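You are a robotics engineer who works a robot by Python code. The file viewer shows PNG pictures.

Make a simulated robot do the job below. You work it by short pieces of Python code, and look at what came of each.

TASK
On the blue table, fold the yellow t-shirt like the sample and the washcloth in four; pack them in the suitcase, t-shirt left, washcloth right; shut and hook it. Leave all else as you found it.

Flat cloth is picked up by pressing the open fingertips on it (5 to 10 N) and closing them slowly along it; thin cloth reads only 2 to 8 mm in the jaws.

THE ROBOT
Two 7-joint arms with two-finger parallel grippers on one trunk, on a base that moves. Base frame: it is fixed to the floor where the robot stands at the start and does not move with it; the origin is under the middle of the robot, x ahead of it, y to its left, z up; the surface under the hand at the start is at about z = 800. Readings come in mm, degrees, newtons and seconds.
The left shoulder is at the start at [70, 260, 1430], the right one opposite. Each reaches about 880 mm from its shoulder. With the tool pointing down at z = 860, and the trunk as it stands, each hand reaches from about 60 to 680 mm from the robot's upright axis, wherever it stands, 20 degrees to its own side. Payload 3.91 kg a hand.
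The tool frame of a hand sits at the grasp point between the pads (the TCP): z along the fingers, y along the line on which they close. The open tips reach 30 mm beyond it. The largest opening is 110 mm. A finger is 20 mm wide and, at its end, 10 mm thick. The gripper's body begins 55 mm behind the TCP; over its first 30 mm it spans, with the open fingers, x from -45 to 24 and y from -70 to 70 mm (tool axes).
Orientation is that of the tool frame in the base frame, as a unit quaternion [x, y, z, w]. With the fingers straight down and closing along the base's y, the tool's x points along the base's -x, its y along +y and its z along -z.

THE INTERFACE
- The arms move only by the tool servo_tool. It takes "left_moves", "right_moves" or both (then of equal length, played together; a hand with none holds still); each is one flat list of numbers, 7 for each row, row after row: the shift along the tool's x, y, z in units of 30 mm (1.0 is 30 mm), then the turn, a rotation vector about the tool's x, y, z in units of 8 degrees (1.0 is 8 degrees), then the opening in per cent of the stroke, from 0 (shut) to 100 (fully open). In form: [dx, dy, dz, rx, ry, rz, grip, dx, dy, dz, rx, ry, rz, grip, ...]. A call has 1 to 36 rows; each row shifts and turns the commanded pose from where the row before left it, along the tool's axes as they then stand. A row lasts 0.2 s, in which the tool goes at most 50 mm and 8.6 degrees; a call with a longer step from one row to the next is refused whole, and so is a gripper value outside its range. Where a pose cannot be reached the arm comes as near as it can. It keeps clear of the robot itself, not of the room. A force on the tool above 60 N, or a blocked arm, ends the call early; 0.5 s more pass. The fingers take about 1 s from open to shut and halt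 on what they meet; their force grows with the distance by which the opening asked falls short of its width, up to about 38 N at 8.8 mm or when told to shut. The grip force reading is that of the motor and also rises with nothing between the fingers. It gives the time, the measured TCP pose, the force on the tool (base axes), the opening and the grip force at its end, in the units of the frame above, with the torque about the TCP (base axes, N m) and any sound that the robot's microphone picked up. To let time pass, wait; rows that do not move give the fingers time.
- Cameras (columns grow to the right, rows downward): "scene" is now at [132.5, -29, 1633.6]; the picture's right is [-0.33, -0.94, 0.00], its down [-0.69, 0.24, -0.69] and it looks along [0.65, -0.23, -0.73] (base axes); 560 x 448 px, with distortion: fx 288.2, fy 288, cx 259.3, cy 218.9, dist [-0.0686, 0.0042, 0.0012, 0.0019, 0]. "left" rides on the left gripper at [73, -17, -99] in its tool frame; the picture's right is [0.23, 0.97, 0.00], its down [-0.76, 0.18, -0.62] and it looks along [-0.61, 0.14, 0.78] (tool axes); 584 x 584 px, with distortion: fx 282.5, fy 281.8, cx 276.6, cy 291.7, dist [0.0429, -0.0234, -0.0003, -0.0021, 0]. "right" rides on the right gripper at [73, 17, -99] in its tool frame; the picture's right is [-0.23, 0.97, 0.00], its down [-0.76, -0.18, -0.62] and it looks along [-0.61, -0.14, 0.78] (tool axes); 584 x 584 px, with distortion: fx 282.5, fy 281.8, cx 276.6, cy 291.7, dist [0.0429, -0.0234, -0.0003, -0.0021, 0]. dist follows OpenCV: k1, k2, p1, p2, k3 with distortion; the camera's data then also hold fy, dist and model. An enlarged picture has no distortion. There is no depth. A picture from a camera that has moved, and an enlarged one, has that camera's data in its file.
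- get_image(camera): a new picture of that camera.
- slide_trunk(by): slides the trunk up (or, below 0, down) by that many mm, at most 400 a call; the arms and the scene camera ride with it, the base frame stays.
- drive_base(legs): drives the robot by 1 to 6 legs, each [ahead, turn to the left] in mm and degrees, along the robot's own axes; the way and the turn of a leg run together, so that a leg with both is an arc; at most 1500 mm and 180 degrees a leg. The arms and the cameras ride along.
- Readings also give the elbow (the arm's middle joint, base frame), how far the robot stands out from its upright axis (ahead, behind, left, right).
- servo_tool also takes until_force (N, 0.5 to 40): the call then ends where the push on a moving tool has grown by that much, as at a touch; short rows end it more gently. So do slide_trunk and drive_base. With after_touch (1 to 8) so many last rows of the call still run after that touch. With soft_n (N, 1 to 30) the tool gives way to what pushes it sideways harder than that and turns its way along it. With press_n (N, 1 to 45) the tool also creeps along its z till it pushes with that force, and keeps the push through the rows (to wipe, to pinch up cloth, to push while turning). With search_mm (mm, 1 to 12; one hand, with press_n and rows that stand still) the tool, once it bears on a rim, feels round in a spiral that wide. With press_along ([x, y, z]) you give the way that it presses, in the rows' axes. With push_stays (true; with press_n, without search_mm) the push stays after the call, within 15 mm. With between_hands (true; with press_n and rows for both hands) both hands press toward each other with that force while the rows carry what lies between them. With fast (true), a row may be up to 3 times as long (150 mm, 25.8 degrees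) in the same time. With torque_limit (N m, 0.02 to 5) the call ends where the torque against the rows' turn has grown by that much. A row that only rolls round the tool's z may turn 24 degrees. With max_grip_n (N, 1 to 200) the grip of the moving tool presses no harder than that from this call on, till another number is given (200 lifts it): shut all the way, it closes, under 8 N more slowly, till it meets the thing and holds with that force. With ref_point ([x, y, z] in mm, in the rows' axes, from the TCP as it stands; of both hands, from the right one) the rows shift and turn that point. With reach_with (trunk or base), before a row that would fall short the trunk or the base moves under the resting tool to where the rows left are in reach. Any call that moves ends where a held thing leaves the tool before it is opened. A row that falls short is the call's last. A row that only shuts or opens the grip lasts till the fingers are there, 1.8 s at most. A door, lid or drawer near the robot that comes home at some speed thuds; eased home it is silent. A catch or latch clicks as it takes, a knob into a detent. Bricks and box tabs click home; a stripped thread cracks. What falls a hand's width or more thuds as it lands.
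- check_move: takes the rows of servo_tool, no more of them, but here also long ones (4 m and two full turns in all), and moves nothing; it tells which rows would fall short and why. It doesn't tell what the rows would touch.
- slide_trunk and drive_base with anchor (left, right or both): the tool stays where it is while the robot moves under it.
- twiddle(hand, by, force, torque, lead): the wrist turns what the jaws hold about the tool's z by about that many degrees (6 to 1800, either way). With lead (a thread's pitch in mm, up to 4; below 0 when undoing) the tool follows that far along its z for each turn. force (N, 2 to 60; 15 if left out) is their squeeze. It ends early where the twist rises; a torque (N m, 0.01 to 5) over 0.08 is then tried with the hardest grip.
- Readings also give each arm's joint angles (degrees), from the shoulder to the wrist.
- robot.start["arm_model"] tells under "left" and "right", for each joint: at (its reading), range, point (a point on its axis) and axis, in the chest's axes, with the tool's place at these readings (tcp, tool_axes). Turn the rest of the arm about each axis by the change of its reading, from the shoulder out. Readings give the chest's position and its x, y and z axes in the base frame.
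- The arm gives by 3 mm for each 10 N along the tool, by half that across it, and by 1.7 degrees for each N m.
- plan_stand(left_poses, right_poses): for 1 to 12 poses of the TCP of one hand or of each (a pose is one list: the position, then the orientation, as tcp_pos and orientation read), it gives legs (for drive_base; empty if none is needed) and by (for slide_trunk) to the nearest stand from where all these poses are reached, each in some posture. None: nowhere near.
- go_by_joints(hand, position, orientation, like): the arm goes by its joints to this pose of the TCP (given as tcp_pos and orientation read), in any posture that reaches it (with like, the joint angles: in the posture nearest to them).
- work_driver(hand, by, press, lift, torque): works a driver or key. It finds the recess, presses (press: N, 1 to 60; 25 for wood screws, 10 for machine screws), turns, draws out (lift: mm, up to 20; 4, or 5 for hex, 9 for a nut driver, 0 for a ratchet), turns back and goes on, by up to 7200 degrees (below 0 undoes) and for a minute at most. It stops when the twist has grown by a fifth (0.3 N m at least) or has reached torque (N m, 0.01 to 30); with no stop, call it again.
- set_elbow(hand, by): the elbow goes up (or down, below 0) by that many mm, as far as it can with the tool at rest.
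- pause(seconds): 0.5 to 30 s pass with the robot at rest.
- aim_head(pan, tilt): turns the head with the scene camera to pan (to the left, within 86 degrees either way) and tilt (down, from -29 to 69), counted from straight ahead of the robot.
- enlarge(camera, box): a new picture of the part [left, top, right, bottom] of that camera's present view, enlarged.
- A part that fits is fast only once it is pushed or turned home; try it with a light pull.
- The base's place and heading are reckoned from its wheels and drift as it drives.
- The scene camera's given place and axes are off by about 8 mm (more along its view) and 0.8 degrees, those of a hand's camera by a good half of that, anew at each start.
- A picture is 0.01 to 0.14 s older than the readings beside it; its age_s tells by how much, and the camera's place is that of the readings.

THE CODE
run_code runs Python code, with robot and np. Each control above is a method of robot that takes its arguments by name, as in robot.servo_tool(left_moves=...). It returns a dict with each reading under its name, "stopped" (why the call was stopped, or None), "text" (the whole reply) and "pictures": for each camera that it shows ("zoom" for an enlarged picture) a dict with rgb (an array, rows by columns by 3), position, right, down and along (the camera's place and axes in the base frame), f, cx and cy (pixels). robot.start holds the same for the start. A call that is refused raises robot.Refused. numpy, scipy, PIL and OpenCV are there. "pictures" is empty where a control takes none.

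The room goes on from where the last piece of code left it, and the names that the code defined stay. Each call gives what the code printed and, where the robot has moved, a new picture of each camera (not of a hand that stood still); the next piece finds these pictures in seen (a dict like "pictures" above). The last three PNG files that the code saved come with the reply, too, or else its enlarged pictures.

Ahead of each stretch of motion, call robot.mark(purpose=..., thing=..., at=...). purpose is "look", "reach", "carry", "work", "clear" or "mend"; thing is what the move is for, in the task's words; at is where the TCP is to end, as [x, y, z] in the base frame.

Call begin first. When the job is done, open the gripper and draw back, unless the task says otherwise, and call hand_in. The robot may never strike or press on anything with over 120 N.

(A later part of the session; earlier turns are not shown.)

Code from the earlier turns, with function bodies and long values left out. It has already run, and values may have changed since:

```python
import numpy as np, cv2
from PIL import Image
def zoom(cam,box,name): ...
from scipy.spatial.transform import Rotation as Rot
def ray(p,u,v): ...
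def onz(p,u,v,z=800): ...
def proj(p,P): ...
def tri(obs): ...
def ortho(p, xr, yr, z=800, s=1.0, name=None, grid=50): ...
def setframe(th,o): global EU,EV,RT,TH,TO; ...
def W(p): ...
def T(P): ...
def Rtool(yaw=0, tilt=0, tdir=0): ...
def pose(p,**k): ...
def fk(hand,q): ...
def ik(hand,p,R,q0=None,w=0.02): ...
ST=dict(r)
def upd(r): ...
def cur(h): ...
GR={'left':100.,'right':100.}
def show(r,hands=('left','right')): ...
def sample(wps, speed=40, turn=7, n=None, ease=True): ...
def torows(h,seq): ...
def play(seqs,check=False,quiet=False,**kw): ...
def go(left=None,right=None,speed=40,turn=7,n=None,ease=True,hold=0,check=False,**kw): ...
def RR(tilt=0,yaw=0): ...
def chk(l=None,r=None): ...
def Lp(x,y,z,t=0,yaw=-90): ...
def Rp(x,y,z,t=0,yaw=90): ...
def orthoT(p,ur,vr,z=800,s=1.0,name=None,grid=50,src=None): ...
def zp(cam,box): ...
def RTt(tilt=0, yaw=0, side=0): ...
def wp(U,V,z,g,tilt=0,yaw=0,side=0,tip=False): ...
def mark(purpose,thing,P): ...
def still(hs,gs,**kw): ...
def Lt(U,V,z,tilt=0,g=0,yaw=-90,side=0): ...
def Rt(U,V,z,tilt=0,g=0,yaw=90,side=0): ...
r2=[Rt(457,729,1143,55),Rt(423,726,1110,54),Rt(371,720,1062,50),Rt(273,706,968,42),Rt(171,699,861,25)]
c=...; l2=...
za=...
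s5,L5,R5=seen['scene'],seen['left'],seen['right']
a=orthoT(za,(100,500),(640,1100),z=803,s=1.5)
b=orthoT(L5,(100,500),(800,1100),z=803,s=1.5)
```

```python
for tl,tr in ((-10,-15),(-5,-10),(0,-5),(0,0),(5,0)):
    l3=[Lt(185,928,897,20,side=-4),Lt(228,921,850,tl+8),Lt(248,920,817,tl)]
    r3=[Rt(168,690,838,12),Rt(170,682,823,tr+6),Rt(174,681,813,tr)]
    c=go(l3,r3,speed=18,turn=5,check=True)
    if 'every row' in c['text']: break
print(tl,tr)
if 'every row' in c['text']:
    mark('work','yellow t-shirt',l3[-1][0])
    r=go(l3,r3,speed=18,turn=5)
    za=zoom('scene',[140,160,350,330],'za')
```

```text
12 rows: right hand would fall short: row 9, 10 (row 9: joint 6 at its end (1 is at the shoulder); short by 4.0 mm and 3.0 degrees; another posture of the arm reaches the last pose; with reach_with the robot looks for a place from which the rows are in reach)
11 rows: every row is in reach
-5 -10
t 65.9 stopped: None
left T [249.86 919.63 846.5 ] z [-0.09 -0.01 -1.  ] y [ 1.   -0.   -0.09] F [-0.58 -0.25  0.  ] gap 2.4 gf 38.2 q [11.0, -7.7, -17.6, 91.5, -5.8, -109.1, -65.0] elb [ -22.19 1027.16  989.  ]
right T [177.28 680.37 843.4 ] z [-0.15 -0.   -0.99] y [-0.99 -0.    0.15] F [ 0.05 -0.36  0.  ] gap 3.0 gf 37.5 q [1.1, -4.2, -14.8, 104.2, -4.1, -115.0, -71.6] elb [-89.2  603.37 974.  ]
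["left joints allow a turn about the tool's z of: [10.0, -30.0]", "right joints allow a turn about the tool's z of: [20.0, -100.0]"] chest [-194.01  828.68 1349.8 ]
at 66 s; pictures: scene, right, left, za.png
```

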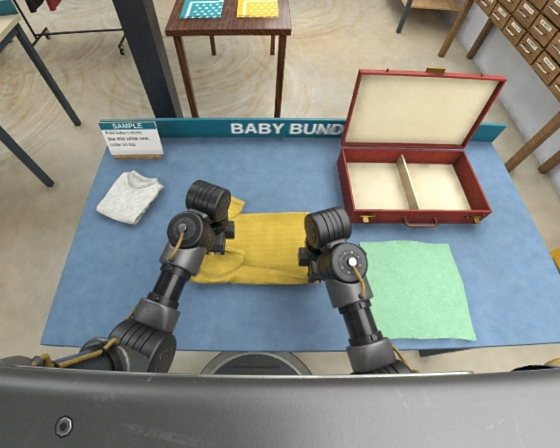

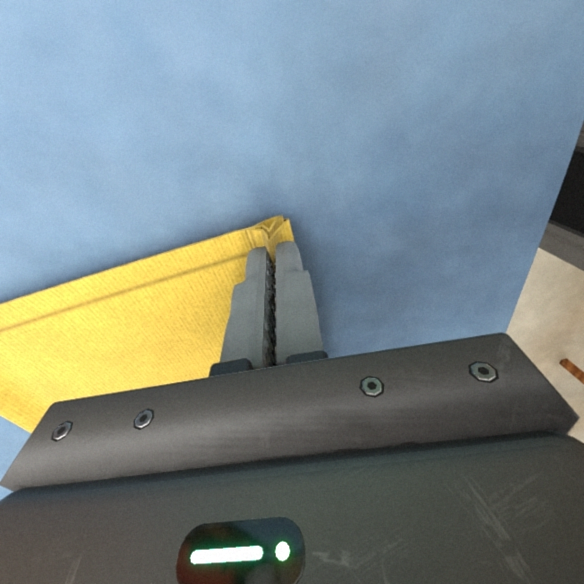

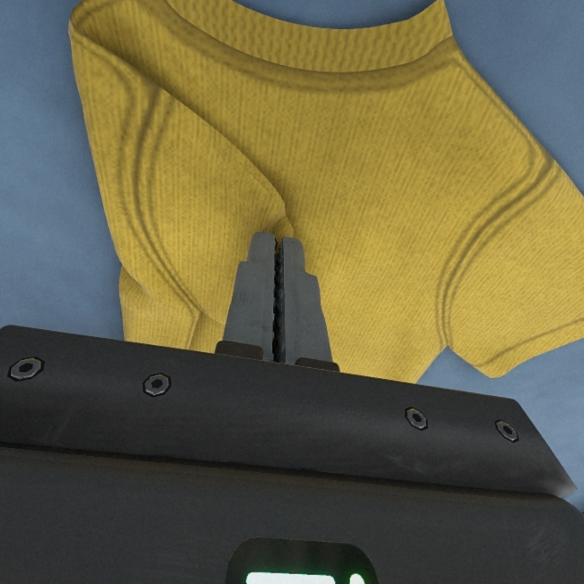

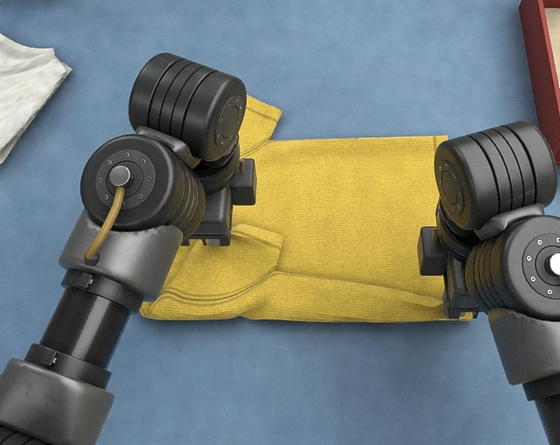

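```python
s6,L6,R6=seen['scene'],seen['left'],seen['right']
a=orthoT(za,(100,500),(640,1100),z=805,s=1.5); b=orthoT(L6,(100,500),(800,1100),z=805,s=1.5)
Image.fromarray(np.hstack([a,b])).save('o4.png')
a=orthoT(R6,(120,400),(620,800),z=805,s=3,grid=20,name='o5')
zc=zoom('right',[220,190,330,300],'zc')
```

```text
at 66 s; pictures: o4.png, o5.png, zc.png
```

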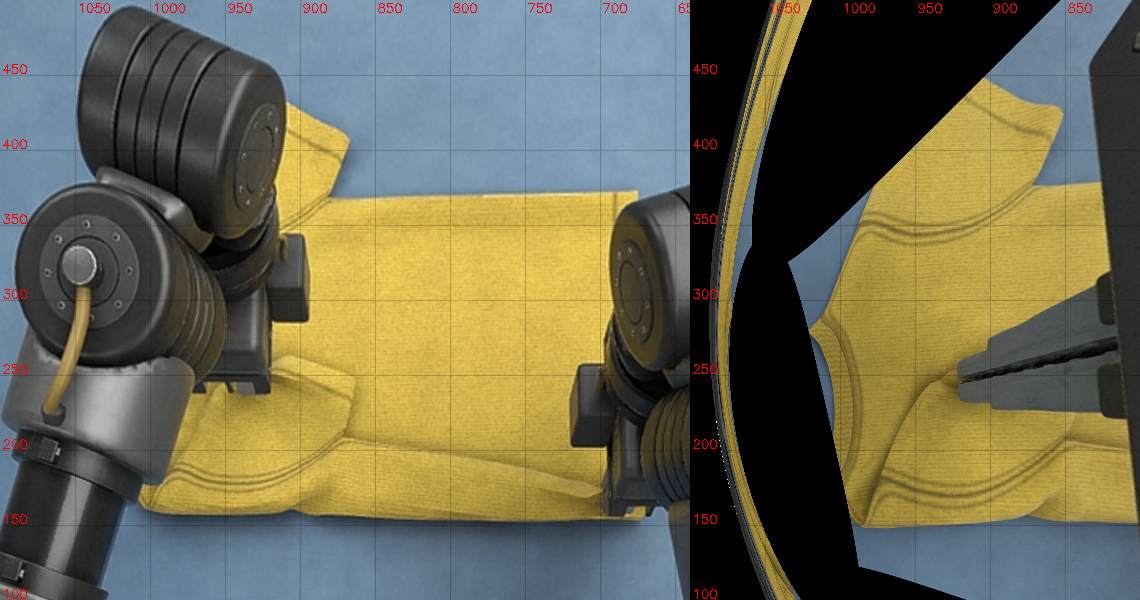

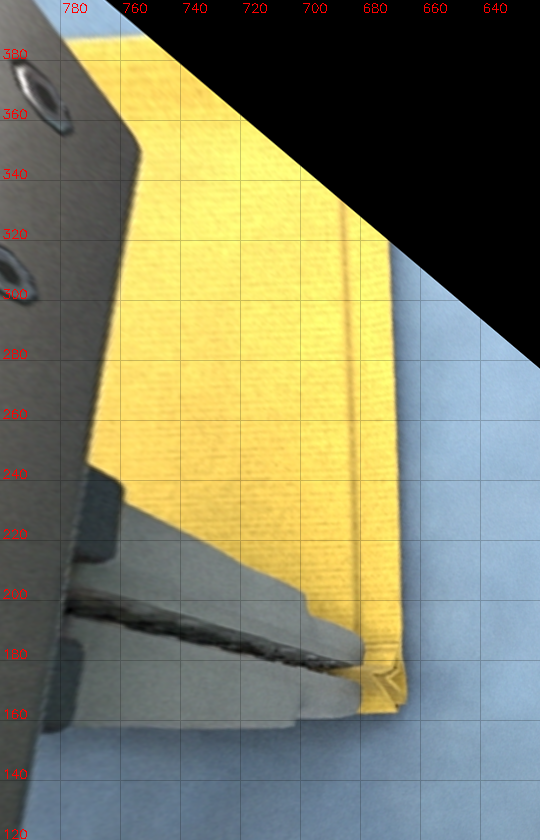

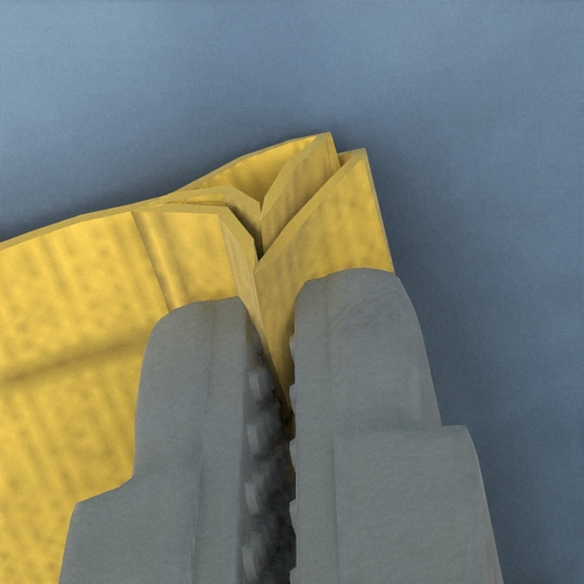

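```python
mark('work','yellow t-shirt',W([262,920,846]))
r=go([Lt(261,920,816,-5)],[Rt(186,681,812,-9)],speed=10,n=2,quiet=True)
mark('clear','yellow t-shirt',W([280,920,890]))
l=[Lt(266,920,816,-5,g=12),Lt(272,920,817,-4,g=31),Lt(278,920,822,-3,g=31),Lt(290,920,850,0,g=31),Lt(310,921,868,0,g=31)]
rr=[Rt(191,681,812,-8,g=12),Rt(197,681,813,-7,g=31),Rt(203,681,818,-5,g=31),Rt(215,681,846,0,g=31),Rt(235,682,866,0,g=31)]
r=play({'left':l,'right':rr},quiet=True)
mark('reach','yellow t-shirt',W([430,930,832]))
r=go([Lt(380,926,870,g=31),Lt(430,930,850,g=31)],[Rt(305,685,870,g=31),Rt(357,688,850,g=31)],speed=35)
za=zoom('scene',[140,160,350,330],'za')
```

```text
t 71.5 stopped: None
left T [429.38 930.12 880.4 ] z [-0.  0. -1.] y [ 1.  0. -0.] F [-0.14  0.01  0.  ] gap 34.4 gf 0.1 q [38.1, -9.4, -11.0, 55.7, -6.6, -94.9, -68.5] elb [ 131.67 1017.75 1076.  ]
right T [357.11 687.93 880.5 ] z [ 0.  0. -1.] y [-1. -0.  0.] F [-0.08 -0.21 -0.1 ] gap 34.6 gf 0.0 q [24.8, -6.3, -12.8, 79.2, -0.8, -104.8, -75.6] elb [  58.82  614.15 1022.  ]
["left joints allow a turn about the tool's z of: [240.0, -140.0]", "right joints allow a turn about the tool's z of: [40.0, -150.0]"] chest [-194.07  828.76 1349.6 ]
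at 71 s; pictures: scene, right, left, za.png
```

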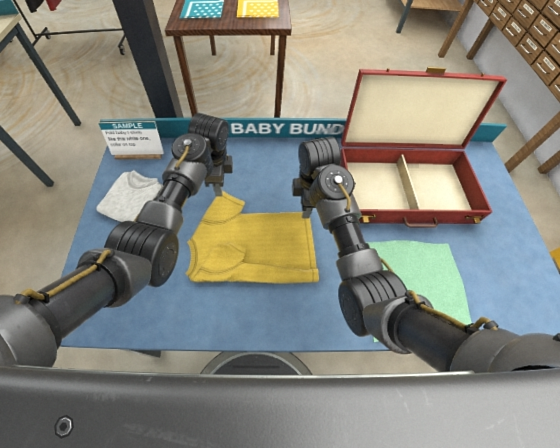

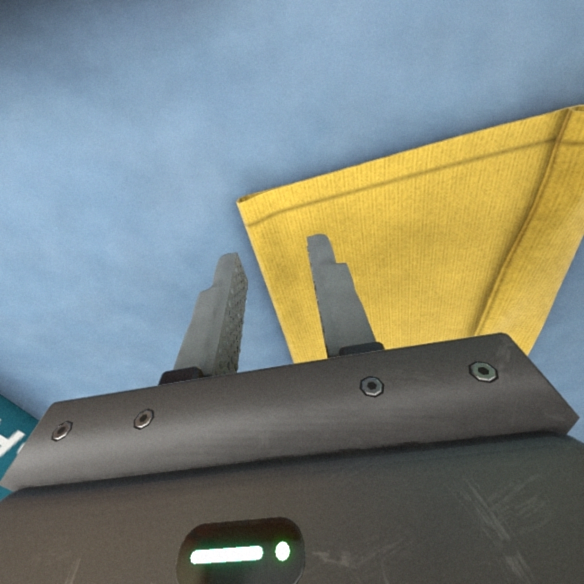

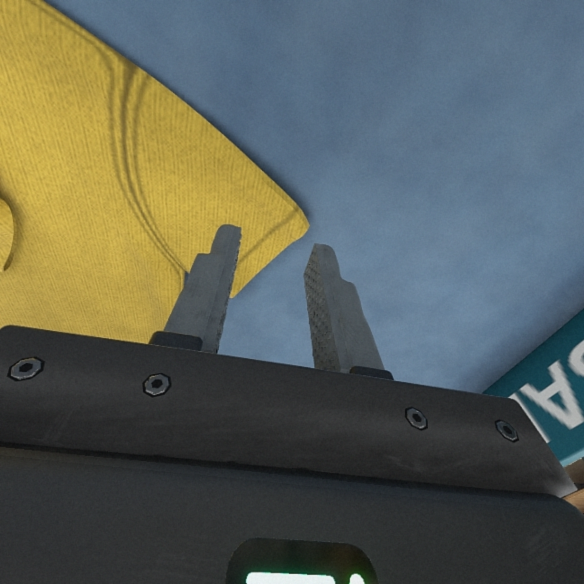

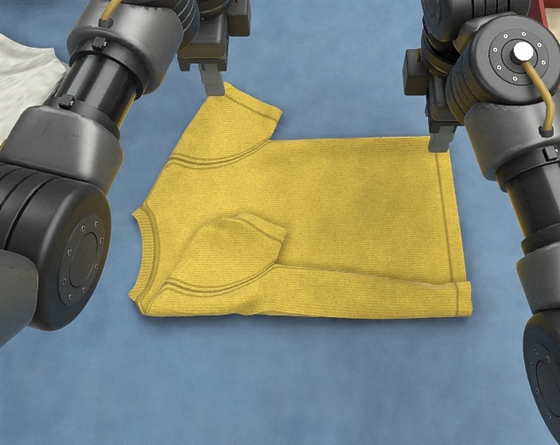

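```python
s7,L7,R7=seen['scene'],seen['left'],seen['right']
a=orthoT(za,(100,500),(640,1100),z=804,s=2,name='o5')
a=orthoT(L7,(330,500),(850,1020),z=803,s=3.5,grid=20); b=orthoT(R7,(140,410),(630,800),z=803,s=3.5*170/270,grid=20)
Image.fromarray(np.hstack([a,b[:a.shape[0]]])).save('o4.png')
print(T(onz(L7,309,226,803)),T(onz(R7,236,202,803)))
zc=zoom('scene',[205,230,265,290],'zc')
```

```text
[452.16 925.98 803.  ] [380.68 673.63 803.  ]
at 71 s; pictures: o5.png, o4.png, zc.png
```

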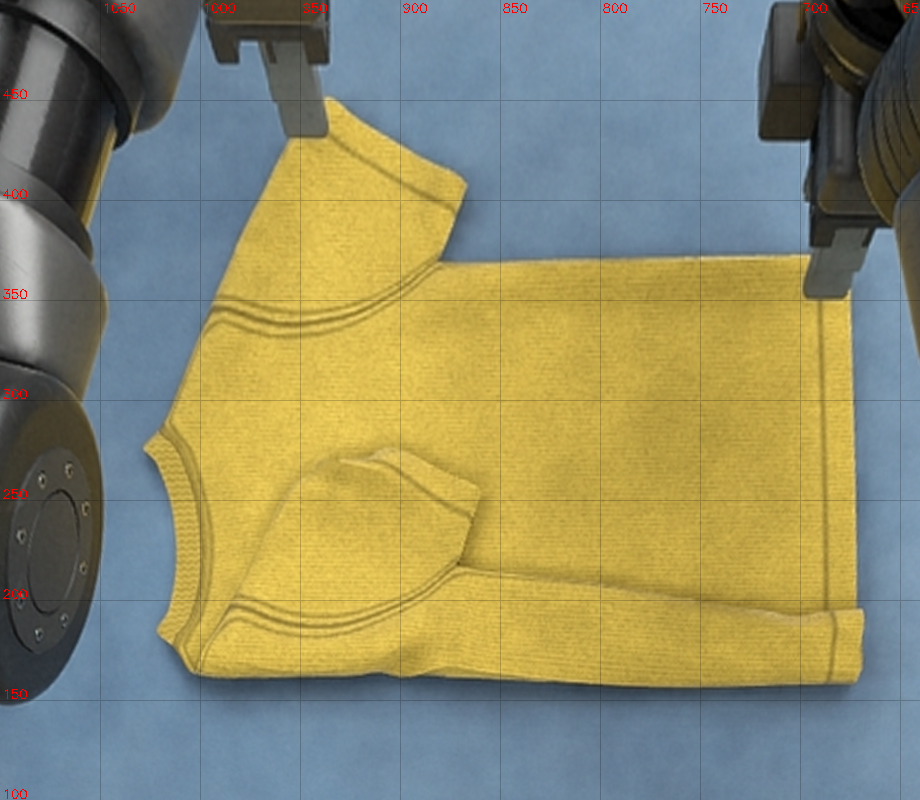

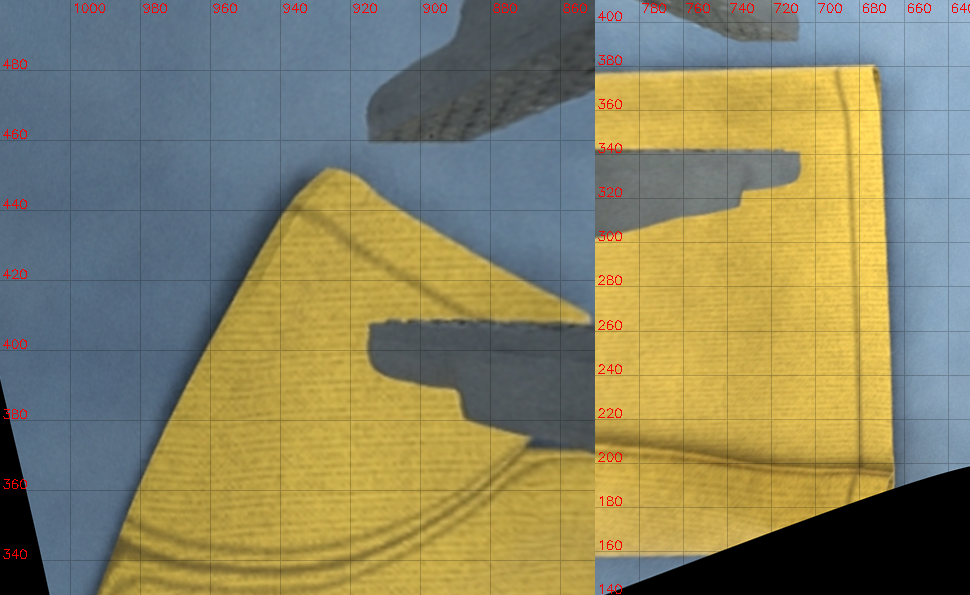

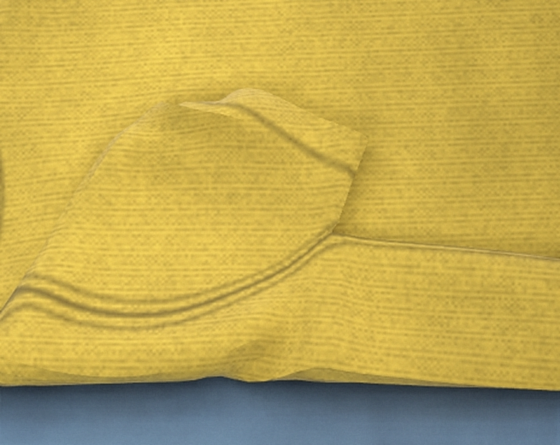

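```python
def pinch(hs,g0,f=7,wait=5,step=6):
    n=int(np.ceil(g0/step)); gs=list(np.linspace(g0,0,n+1)[1:])
    rows=[[0,0,0,0,0,0,g0]]*wait+[[0.004*(-1)**i,0,0,0,0,0,g] for i,g in enumerate(gs)]+[[0,0,0,0,0,0,0]]*3
    a={h+'_moves':[float(x) for row in rows for x in row] for h in hs}
    r=upd(robot.servo_tool(**a,press_n=f))
    for h in hs: GR[h]=0
    show(r,hs); return r
mark('reach','yellow t-shirt',W([421,926,832]))
r=go([Lt(421,926,806,g=31)],[Rt(356,689,806,g=31)],speed=20,quiet=True)
r=pinch(['left','right'],31)
za=zoom('scene',[140,160,350,330],'za');zoom('left',[200,170,380,350],'zb');zoom('right',[190,170,370,350],'zc');
```

```text
t 77.6 stopped: None
left T [420.46 925.56 832.3 ] z [ 0.01 -0.   -1.  ] y [1.   0.   0.01] F [-0.95  0.63  8.  ] gap 2.6 gf 38.0 q [37.5, -9.2, -12.5, 47.9, -6.5, -86.0, -67.5] elb [ 128.19 1018.67 1072.  ]
right T [354.68 689.78 832.4 ] z [ 0.  0. -1.] y [-1.  0. -0.] F [-0.18 -0.56  5.2 ] gap 3.0 gf 37.9 q [23.9, -6.1, -13.2, 71.6, -1.2, -96.2, -74.7] elb [  53.83  613.75 1019.  ]
["left joints allow a turn about the tool's z of: [170.0, -90.0]", "right joints allow a turn about the tool's z of: [160.0, -250.0]"] chest [-195.84  828.8  1349.6 ]
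at 78 s; pictures: scene, right, left, za.png, zb.png, zc.png
```

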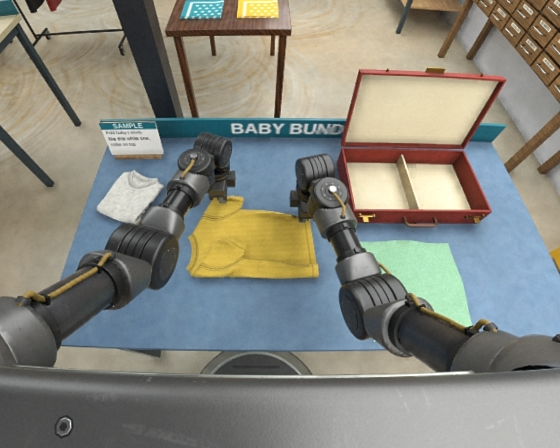

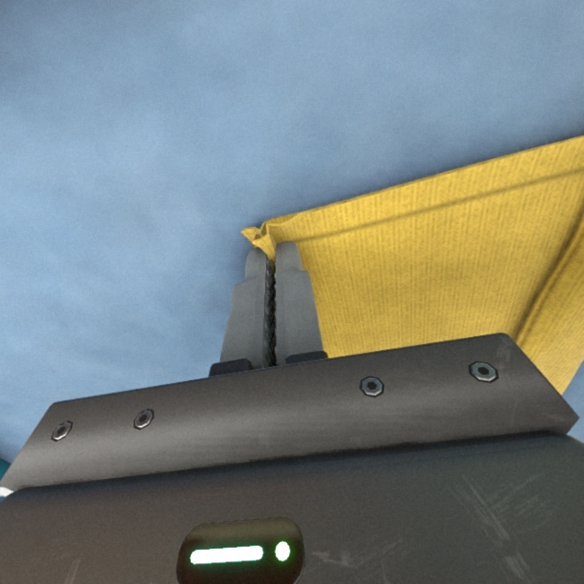

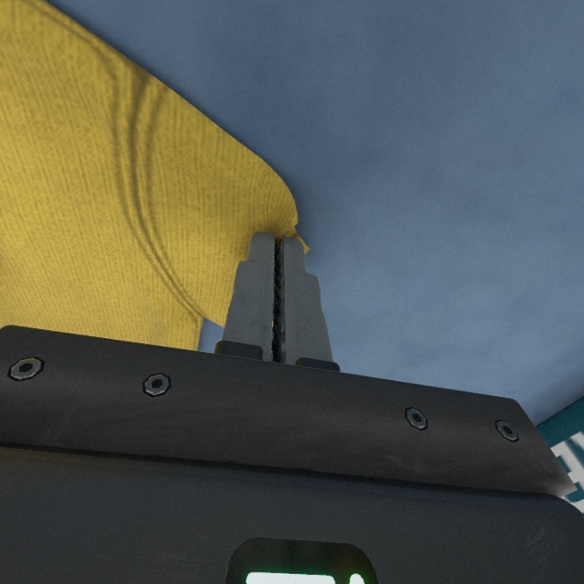

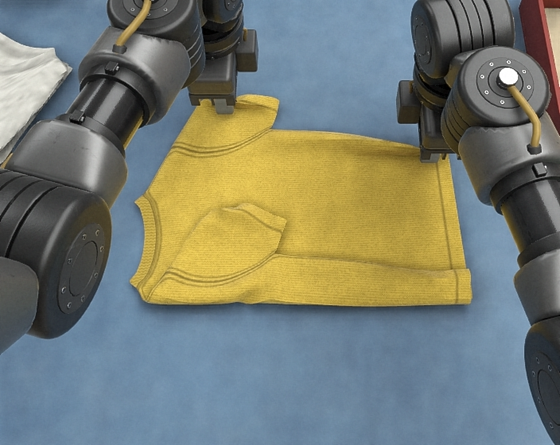

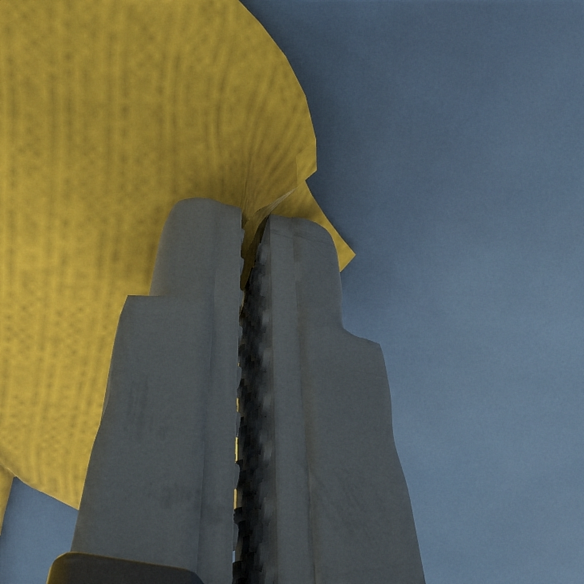

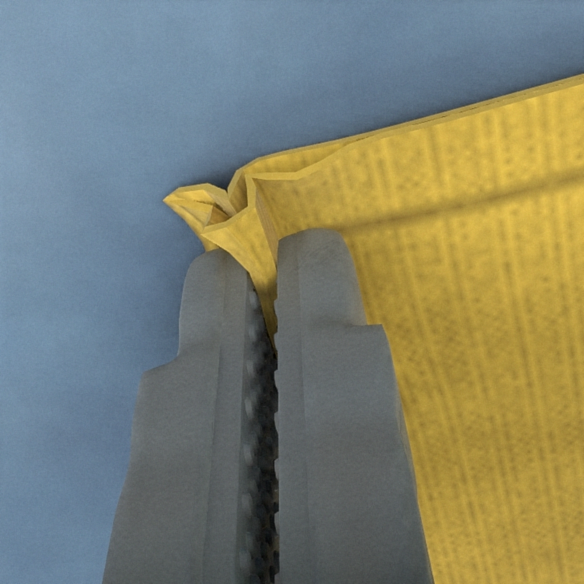

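```python
l4=[Lt(416,926,835,5),Lt(385,926,885,15),Lt(325,926,905,25),Lt(265,926,870,30),Lt(236,926,823,30)]
r4=[Rt(354,690,818,5),Rt(343,690,838,15),Rt(322,690,845,25),Rt(305,690,834,30),Rt(300,690,817,30)]
c=go(l4,r4,speed=20,turn=5,check=True)
if 'every row' in c['text']:
    mark('work','yellow t-shirt',l4[-1][0])
    r=go(l4,r4,speed=20,turn=5)
    za=zoom('scene',[140,160,350,330],'za')
    s8,L8,R8=seen['scene'],robot.get_image(camera='left')['pictures']['left'],robot.get_image(camera='right')['pictures']['right']
    a=orthoT(za,(120,420),(640,1100),z=808,s=1.5); b=orthoT(L8,(120,420),(800,1100),z=808,s=1.5); c=orthoT(R8,(120,420),(640,800),z=808,s=1.5)
    Image.fromarray(np.hstack([a,b,c])).save('o4.png')
```

```text
16 rows: every row is in reach
t 81.2 stopped: None
left T [221.67 926.6  845.6 ] z [ 0.5   0.   -0.86] y [0.86 0.   0.5 ] F [ 0.27 -0.3   0.4 ] gap 2.5 gf 38.2 q [22.9, 25.1, -72.2, 109.6, -3.5, -84.0, -12.2] elb [  27.18 1220.38 1026.  ]
right T [285.56 690.18 840.  ] z [ 0.5  -0.   -0.87] y [-0.87 -0.   -0.5 ] F [ 0.2  -0.22  0.6 ] gap 3.0 gf 38.4 q [11.2, 16.9, -46.4, 101.8, 10.0, -76.6, -51.6] elb [-35.17 478.92 992.  ]
["left joints allow a turn about the tool's z of: [290.0, -290.0]", "right joints allow a turn about the tool's z of: [110.0, -260.0]"] chest [-193.94  828.61 1349.6 ]
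at 81 s; pictures: scene, right, left, za.png, o4.png
```

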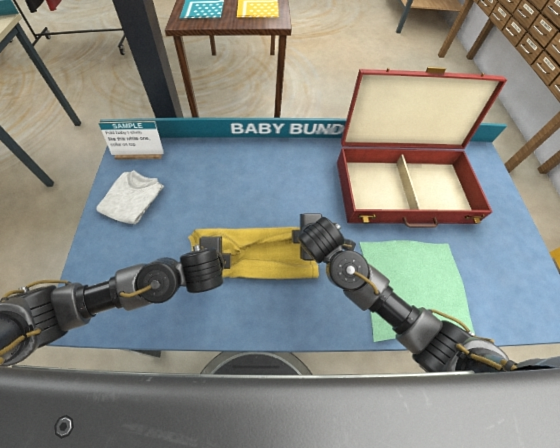

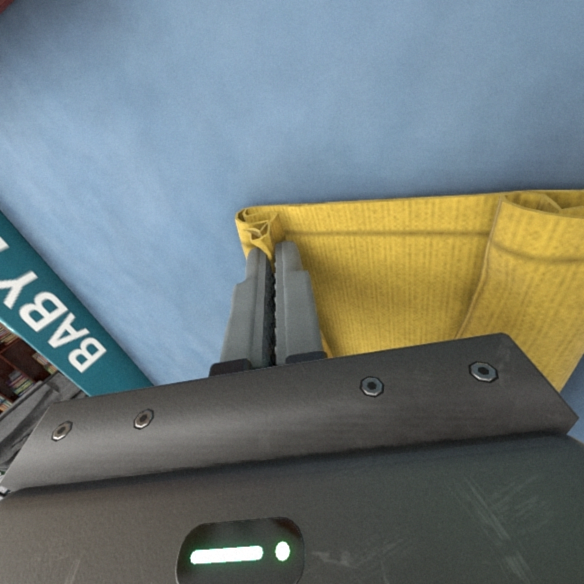

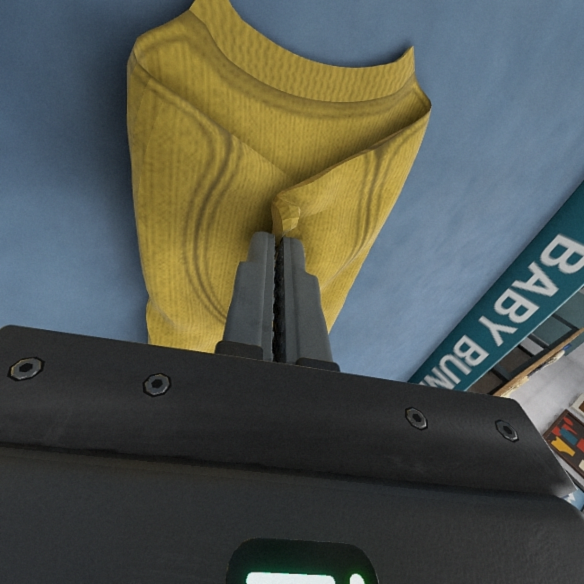

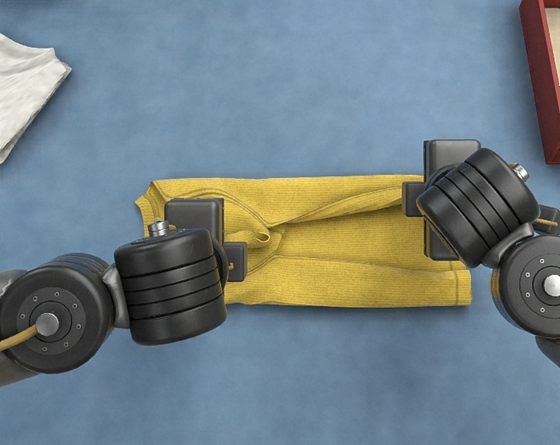

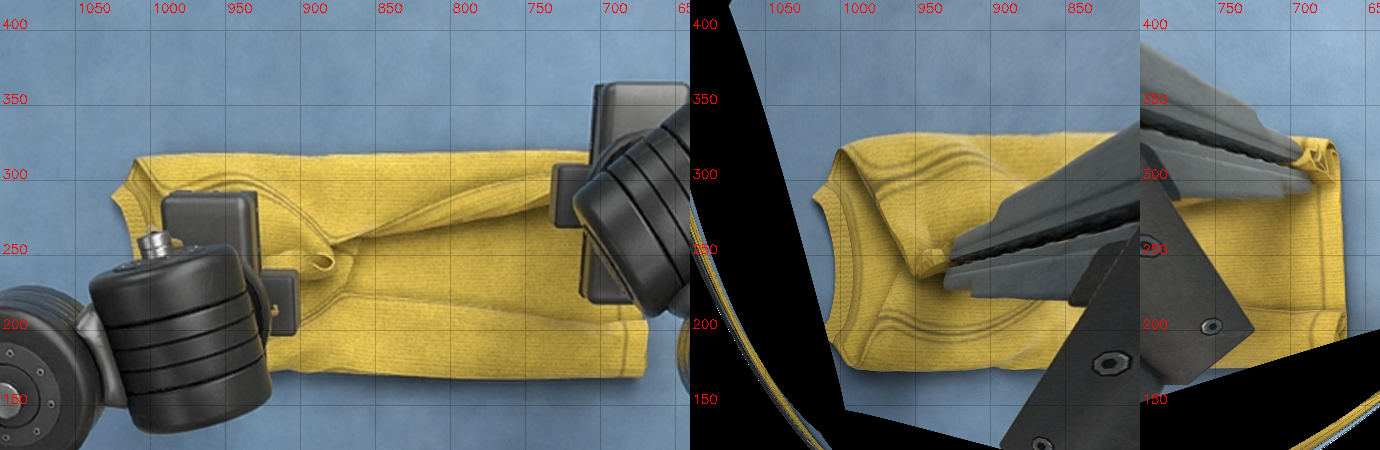

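```python
mark('clear','yellow t-shirt',W([175,926,900]))
l=[Lt(234,926,824,28,g=12),Lt(229,926,826,24,g=24),Lt(220,926,826,19,g=28),Lt(208,926,826,14,g=28),Lt(196,926,826,10,g=28),Lt(186,926,829,8,g=28),Lt(180,926,845,8,g=28),Lt(178,926,868,8,g=28)]
rr=[Rt(298,690,818,28,g=12),Rt(293,690,819,23,g=24),Rt(284,690,818,17,g=28),Rt(272,690,817,12,g=28),Rt(260,690,817,8,g=28),Rt(250,690,820,6,g=28),Rt(245,690,838,6,g=28),Rt(243,690,862,6,g=28)]
c=play({'left':l,'right':rr},check=True)
if 'every row' in c['text']:
    r=play({'left':l,'right':rr})
    za=zoom('scene',[160,190,340,320],'za')
```

```text
8 rows: every row is in reach
t 83.3 stopped: None
left T [173.27 926.37 897.8 ] z [ 0.14 -0.   -0.99] y [ 0.99 -0.01  0.14] F [-0.08 -0.21  0.  ] gap 31.1 gf 0.0 q [-0.6, 0.6, -28.2, 118.4, -9.6, -110.9, -52.8] elb [ -98.47 1077.17  971.  ]
right T [239.52 689.24 891.7 ] z [ 0.1   0.   -0.99] y [-0.99  0.   -0.1 ] F [ 0.19 -0.37 -0.2 ] gap 31.2 gf 0.0 q [6.4, -1.2, -20.0, 108.7, -2.5, -109.5, -68.1] elb [-54.86 585.68 977.  ]
["left joints allow a turn about the tool's z of: [120.0, -10.0]", "right joints allow a turn about the tool's z of: [20.0, -100.0]"] chest [-194.01  828.68 1349.5 ]
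at 83 s; pictures: scene, right, left, za.png
```

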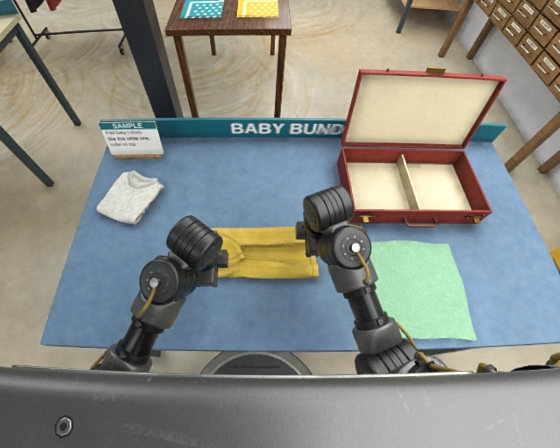

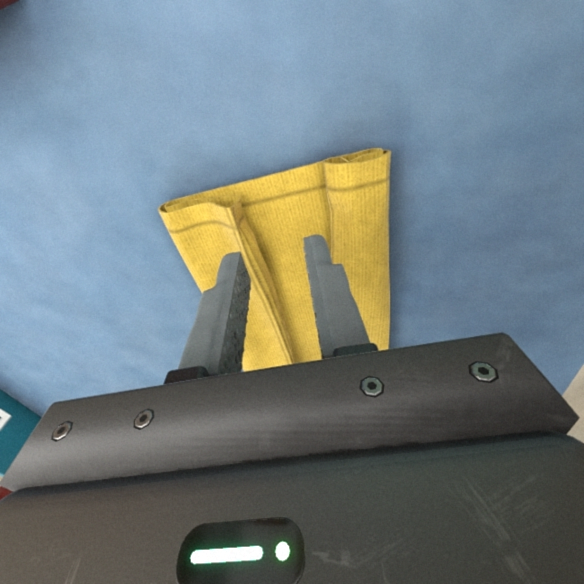

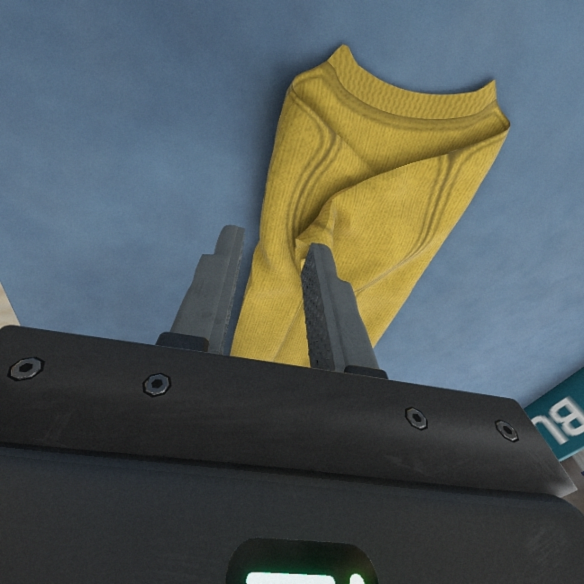

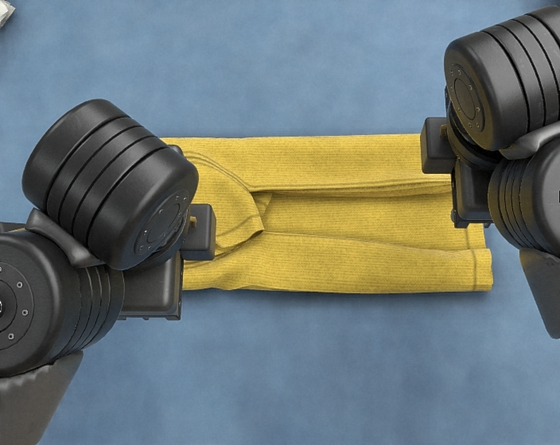

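```python
s9,L9,R9=seen['scene'],seen['left'],seen['right']
zl=zoom('left',[220,30,530,340],'zb');zr=zoom('right',[140,120,410,390],'zc')
a=orthoT(zl,(140,360),(820,1060),z=806,s=2.5,grid=20); b=orthoT(zr,(140,360),(640,840),z=806,s=2.5,grid=20)
Image.fromarray(np.hstack([a,b])).save('o4.png')
```

```text
at 83 s; pictures: zb.png, zc.png, o4.png
```

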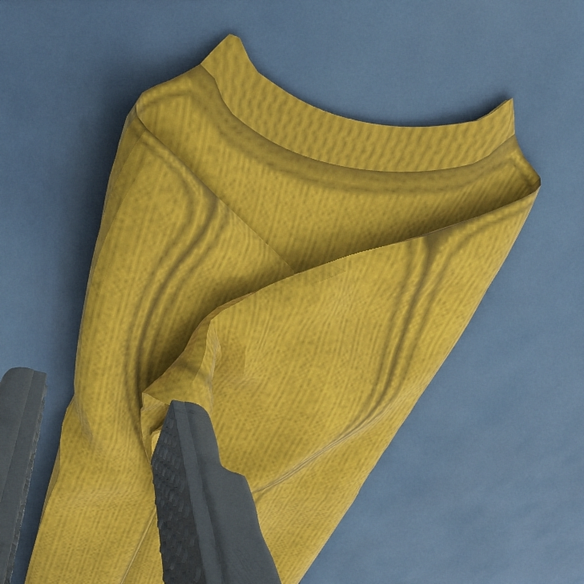

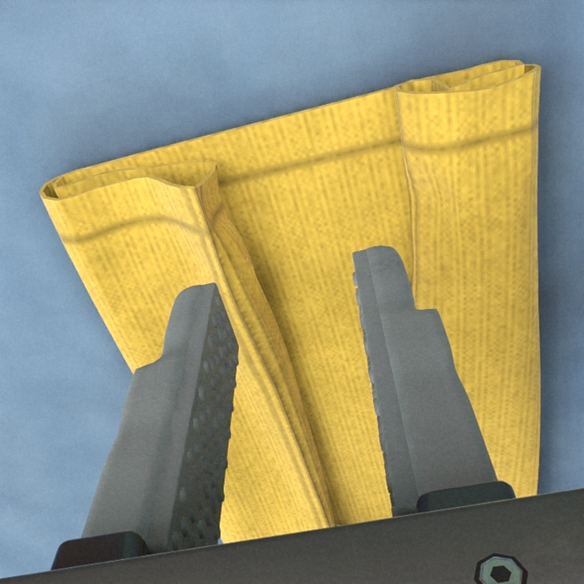

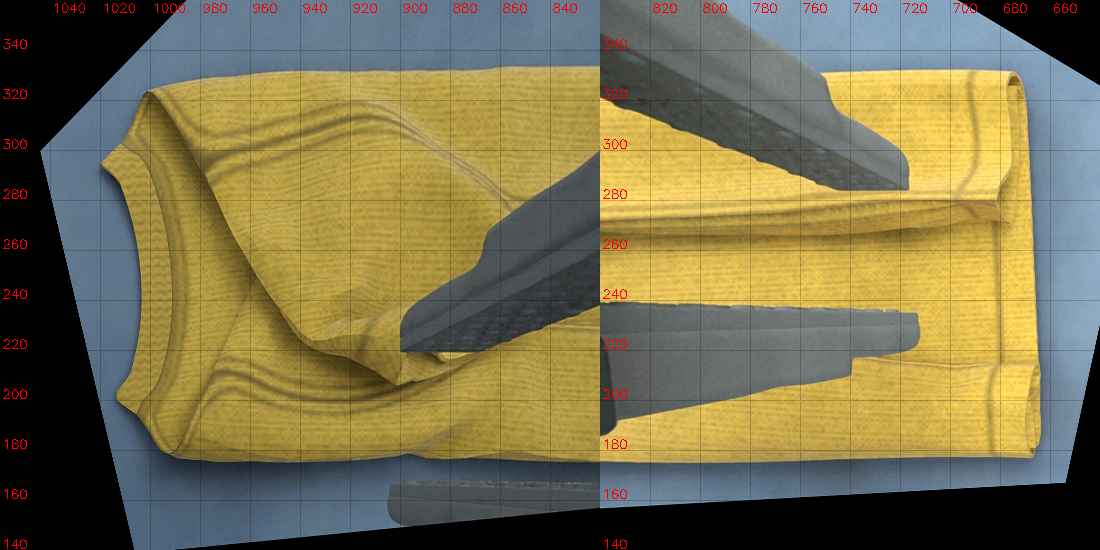

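```python
def plan3(cfg,tn,tf,lean,g=31):
    yn=0; 
    N=lambda V,z,s=0,gg=0: wp(198,V-3,z,gg,tn,0,s,tip=True)
    if cfg=='B':
        F=lambda V,z,s=0,gg=0: wp(303,V+3,z,gg,tf,179.9,s,tip=True)
        l=[wp(185,960,875,g,15,-45,tip=True),N(983,850,0,g)]; r=[wp(300,800,875,g,5,140,tip=True),F(983,850,0,g)]
        A,B=N,F
    else:
        F=lambda V,z,s=0,gg=0: wp(303,V+3,z,gg,tf,-179.9,s,tip=True)
        l=[wp(280,960,875,g,5,-140,tip=True),F(983,850,0,g)]; r=[wp(210,800,875,g,15,45,tip=True),N(983,850,0,g)]
        A,B=F,N
    for V,z,s in [(983,803,0),(965,860,0),(860,915,lean/2),(780,885,lean),(735,825,lean),(680,830,0),(675,880,0)]:
        l.append(A(V,z,s)); r.append(B(V,z,s))
    return l,r
for cfg in 'AB':
    for tn,tf,lean in [(15,0,15),(20,5,10),(10,0,0)]:
        print(cfg,tn,tf,lean); chk(*plan3(cfg,tn,tf,lean))
```

```text
A 15 0 15
left hand would fall short: row 5, 6, 7, 8, 9 (row 5: joint 6 at its end (1 is at the shoulder); short by 64.0 mm and 4.0 degrees; no clear posture reaches the last pose from here; it does with the base 100.0 mm ahead and 0.0 to the left and the trunk moved by -300.0; it does with the tool turned by [-11.0, 10.0, 0.0] degrees about the base axes; with reach_with the robot looks for a place from which the rows are in reach)
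right hand would fall short: row 1, 2, 3, 4, 5, 6, 7, 8, 9 (row 1: the arm would meet the robot's body; short by 65.0 mm and 25.0 degrees; another posture of the arm reaches the last pose; with reach_with the robot looks for a place from which the rows are in reach)
A 20 5 10
left hand would fall short: row 5, 6, 7, 8, 9 (row 5: joint 6 at its end (1 is at the shoulder); short by 11.0 mm and 1.0 degrees; no clear posture reaches the last pose from here; it does with the base 100.0 mm ahead and 0.0 to the left and the trunk moved by -300.0; it does with the tool turned by [-1.0, 15.0, -1.0] degrees about the base axes; with reach_with the robot looks for a place from which the rows are in reach)
right hand would fall short: row 1, 2, 3, 4, 5, 6 (row 1: the arm would meet the robot's body; short by 65.0 mm and 25.0 degrees; another posture of the arm reaches the last pose; with reach_with the robot looks for a place from which the rows are in reach)
A 10 0 0
left hand would fall short: row 5, 6, 7, 8, 9 (row 5: joint 6 at its end (1 is at the shoulder); short by 41.0 mm and 0.0 degrees; no clear posture reaches the last pose from here; it does with the base 100.0 mm ahead and 0.0 to the left and the trunk moved by -300.0; it does with the tool turned by [-11.0, 10.0, 0.0] degrees about the base axes; with reach_with the robot looks for a place from which the rows are in reach)
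right hand would fall short: row 1, 2, 3, 4, 5, 6, 7 (row 1: the arm would meet the robot's body; short by 65.0 mm and 25.0 degrees; another posture of the arm reaches the last pose; with reach_with the robot looks for a place from which the rows are in reach)
B 15 0 15
left hand would fall short: row 1, 2, 3, 4, 5, 6, 7, 8, 9 (row 1: the arm would meet the robot's body; short by 21.0 mm and 29.0 degrees; no clear posture reaches the last pose from here; with reach_with the robot looks for a place from which the rows are in reach)
right hand would fall short: row 2, 3, 4, 5, 6, 7, 8 (row 2: the arm would meet the robot's body; short by 156.0 mm and 34.0 degrees; another posture of the arm reaches the last pose; with reach_with the robot looks for a place from which the rows are in reach)
B 20 5 10
left hand would fall short: row 1, 2, 3, 4, 5, 6, 7, 8, 9 (row 1: the arm would meet the robot's body; short by 21.0 mm and 29.0 degrees; no clear posture reaches the last pose from here; with reach_with the robot looks for a place from which the rows are in reach)
right hand would fall short: row 2, 3, 4, 5, 6, 7 (row 2: the arm would meet the robot's body; short by 146.0 mm and 31.0 degrees; another posture of the arm reaches the last pose; with reach_with the robot looks for a place from which the rows are in reach)
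B 10 0 0
left hand would fall short: row 1, 2, 3, 4, 5, 6, 7, 8, 9 (row 1: the arm would meet the robot's body; short by 21.0 mm and 29.0 degrees; no clear posture reaches the last pose from here; with reach_with the robot looks for a place from which the rows are in reach)
right hand would fall short: row 2, 3, 4, 5 (row 2: the arm would meet the robot's body; short by 156.0 mm and 34.0 degrees; another posture of the arm reaches the last pose; with reach_with the robot looks for a place from which the rows are in reach)
at 83 s; pictures: scene
```

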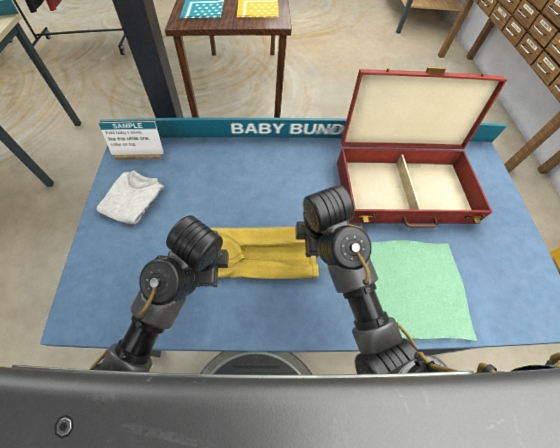

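```python
C0=np.array([*ST['robot x, y, heading'][:2],0])
def emu(w,al,dz=80):
    Q=Rot.from_euler('z',-al,degrees=True)
    return (C0+Q.apply(w[0]-C0)-[0,0,dz],Q*w[1],w[2])
def N(V,z,s=0,g=0,t=15): return wp(198,V-3,z,g,t,0,s,tip=True)
def F(V,z,s=0,g=0,t=0): return wp(303,V+3,z,g,t,180,s,tip=True)
def short(l,r):
    a={}
    if l: a['left_moves']=torows('left',l)
    if r: a['right_moves']=torows('right',r)
    try: t=robot.check_move(**a)['text']
    except Exception as e: t='ERR '+str(e)
    import re
    return re.sub(r'; with reach_with[^)]*','',t)
for al in (12,20,28):
  for tn,tf in ((15,0),(25,0),(20,-8)):
    l=[wp(185,926,800,31,25,-90,tip=True),emu(wp(190,970,880,31,25,-40,tip=True),al),emu(N(983,850,0,31,tn),al),emu(N(983,803,0,0,tn),al),emu(N(965,860,0,0,tn),al),emu(N(900,910,0,0,tn),al)]
    r=[wp(260,690,800,31,5,100,tip=True),emu(wp(330,900,880,31,0,150,tip=True),al),emu(F(983,850,0,31,tf),al),emu(F(983,803,0,0,tf),al),emu(F(965,860,0,0,tf),al),emu(F(900,910,0,0,tf),al)]
    print(al,tn,tf,short(l,r))
```

```text
12 15 0 right hand would fall short: row 2, 3, 4, 5, 6 (row 2: the arm would meet the robot's body; short by 38.0 mm and 12.0 degrees; another posture of the arm reaches the last pose)
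12 25 0 right hand would fall short: row 2, 3, 4, 5, 6 (row 2: the arm would meet the robot's body; short by 38.0 mm and 12.0 degrees; another posture of the arm reaches the last pose)
12 20 -8 right hand would fall short: row 2, 3, 4, 5, 6 (row 2: the arm would meet the robot's body; short by 38.0 mm and 12.0 degrees; another posture of the arm reaches the last pose)
20 15 0 every row is in reach
20 25 0 every row is in reach
20 20 -8 every row is in reach
28 15 0 every row is in reach
28 25 0 every row is in reach
28 20 -8 every row is in reach
at 83 s; pictures: scene
```

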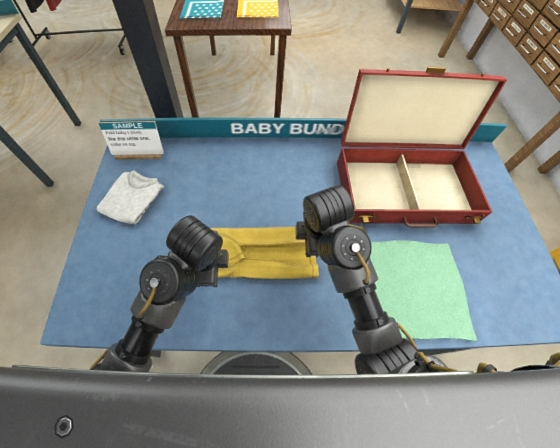

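```python
def full(al,al2,tn,tf,lean,Vm=870):
    l=[wp(185,926,800,31,25,-90,tip=True),emu(wp(190,970,880,31,25,-40,tip=True),al)]
    r=[wp(260,690,800,31,5,100,tip=True),emu(wp(330,880,880,31,0,150,tip=True),al)]
    for V,z,s,a in [(983,850,0,al),(983,803,0,al),(965,860,0,al),(Vm,915,lean*.3,al),(Vm,915,lean*.3,(al+al2)/2),(Vm,915,lean*.3,al2),(780,885,lean,al2),(735,825,lean,al2),(680,830,5,al2),(675,880,0,al2)]:
        l.append(emu(N(V,z,s,0,tn),a)); r.append(emu(F(V,z,s,0,tf),a))
    return l,r
for al,al2,lean in [(20,-20,30),(20,-12,30),(18,-15,25),(16,-8,20),(20,0,15)]:
    print(al,al2,lean,short(*full(al,al2,15,0,lean)))
```

```text
20 -20 30 left hand would fall short: row 6, 9, 10 (row 6: the arm would meet the other arm; short by 12.0 mm and 1.0 degrees; another posture of the arm reaches the last pose)
right hand would fall short: row 6, 7, 8, 9 (row 6: the arm would meet the robot's body; short by 66.0 mm and 5.0 degrees; another posture of the arm reaches the last pose)
20 -12 30 left hand would fall short: row 6, 9, 10, 11, 12 (row 6: the arm would meet the other arm; short by 12.0 mm and 1.0 degrees; the last pose is in reach with the trunk moved by -300.0 mm)
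right hand would fall short: row 6, 7, 8, 9 (row 6: the arm would meet the robot's body; short by 66.0 mm and 5.0 degrees; another posture of the arm reaches the last pose)
18 -15 25 left hand would fall short: row 10, 11 (row 10: the arm would meet the robot's body; short by 5.0 mm and 0.0 degrees; another posture of the arm reaches the last pose)
right hand would fall short: row 6, 7, 8, 9 (row 6: the arm would meet the robot's body; short by 57.0 mm and 3.0 degrees; another posture of the arm reaches the last pose)
16 -8 20 left hand would fall short: row 10, 11, 12 (row 10: the arm would meet the robot's body; short by 31.0 mm and 0.0 degrees; the last pose is in reach with the trunk moved by -450.0 mm)
right hand would fall short: row 6, 7, 8, 9 (row 6: the arm would meet the robot's body; short by 61.0 mm and 3.0 degrees; another posture of the arm reaches the last pose)
20 0 15 left hand would fall short: row 9, 10, 11, 12 (row 9: the arm would meet the other arm; short by 8.0 mm and 1.0 degrees; no clear posture reaches the last pose from here; it does with the tool turned by [-22.0, 19.0, -8.0] degrees about the base axes)
right hand would fall short: row 6, 7, 8, 9 (row 6: the arm would meet the robot's body; short by 62.0 mm and 3.0 degrees; another posture of the arm reaches the last pose)
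at 83 s; pictures: scene
```

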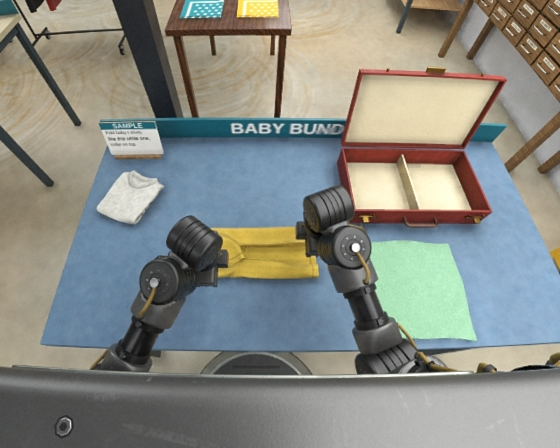

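```python
def full2(al,al2,tn,tf,lean,Vm,sm,zm=905):
    l=[wp(185,926,800,31,25,-90,tip=True),emu(wp(190,970,880,31,25,-40,tip=True),al)]
    r=[wp(260,690,800,31,5,100,tip=True),emu(wp(330,880,880,31,0,150,tip=True),al)]
    for V,z,s,a in [(983,850,0,al),(983,803,0,al),(970,850,0,al),(Vm,zm,sm,al),(Vm,zm,sm,(2*al+al2)/3),(Vm,zm,sm,(al+2*al2)/3),(Vm,zm,sm,al2),(850,912,lean*.6,al2),(780,885,lean,al2),(735,825,lean,al2),(680,830,5,al2),(675,880,0,al2)]:
        l.append(emu(N(V,z,s,0,tn),a)); r.append(emu(F(V,z,s,0,tf),a))
    return l,r
for args in [(20,-20,15,0,25,900,0),(20,-20,22,0,25,900,10),(20,-20,22,8,25,870,0),(20,-20,22,-6,25,870,0),(20,-20,22,8,25,870,15),(20,-20,25,5,25,840,10)]:
    print(args,short(*full2(*args)))
```

```text
(20, -20, 15, 0, 25, 900, 0) left hand would fall short: row 11 (row 11: joint 6 at its end (1 is at the shoulder); short by 74.0 mm and 9.0 degrees; another posture of the arm reaches the last pose)
right hand would fall short: row 6, 7, 8, 9, 10, 11 (row 6: the arm would meet the robot's body; short by 33.0 mm and 0.0 degrees; another posture of the arm reaches the last pose)
(20, -20, 22, 0, 25, 900, 10) left hand would fall short: row 11 (row 11: joint 6 at its end (1 is at the shoulder); short by 46.0 mm and 6.0 degrees; another posture of the arm reaches the last pose)
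right hand would fall short: row 6, 7, 8, 9, 10 (row 6: the arm would meet the robot's body; short by 33.0 mm and 4.0 degrees; another posture of the arm reaches the last pose)
(20, -20, 22, 8, 25, 870, 0) left hand would fall short: row 11, 14 (row 11: joint 6 at its end (1 is at the shoulder); short by 46.0 mm and 6.0 degrees; another posture of the arm reaches the last pose)
right hand would fall short: row 7, 8, 9, 10, 11, 12, 13, 14 (row 7: the arm would meet the robot's body; short by 7.0 mm and 1.0 degrees; another posture of the arm reaches the last pose)
(20, -20, 22, -6, 25, 870, 0) left hand would fall short: row 11 (row 11: joint 6 at its end (1 is at the shoulder); short by 46.0 mm and 6.0 degrees; another posture of the arm reaches the last pose)
right hand would fall short: row 6, 7, 8, 9, 10, 11, 12, 13, 14 (row 6: the arm would meet the robot's body; short by 57.0 mm and 0.0 degrees; another posture of the arm reaches the last pose)
(20, -20, 22, 8, 25, 870, 15) left hand would fall short: row 6, 11 (row 6: the arm would meet the other arm; short by 6.0 mm and 1.0 degrees; another posture of the arm reaches the last pose)
right hand would fall short: row 6 (row 6: the arm would meet the robot's body; short by 21.0 mm and 3.0 degrees; another posture of the arm reaches the last pose)
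(20, -20, 25, 5, 25, 840, 10) left hand would fall short: row 6, 7, 11 (row 6: the arm would meet the other arm; short by 9.0 mm and 1.0 degrees; another posture of the arm reaches the last pose)
at 83 s; pictures: scene
```

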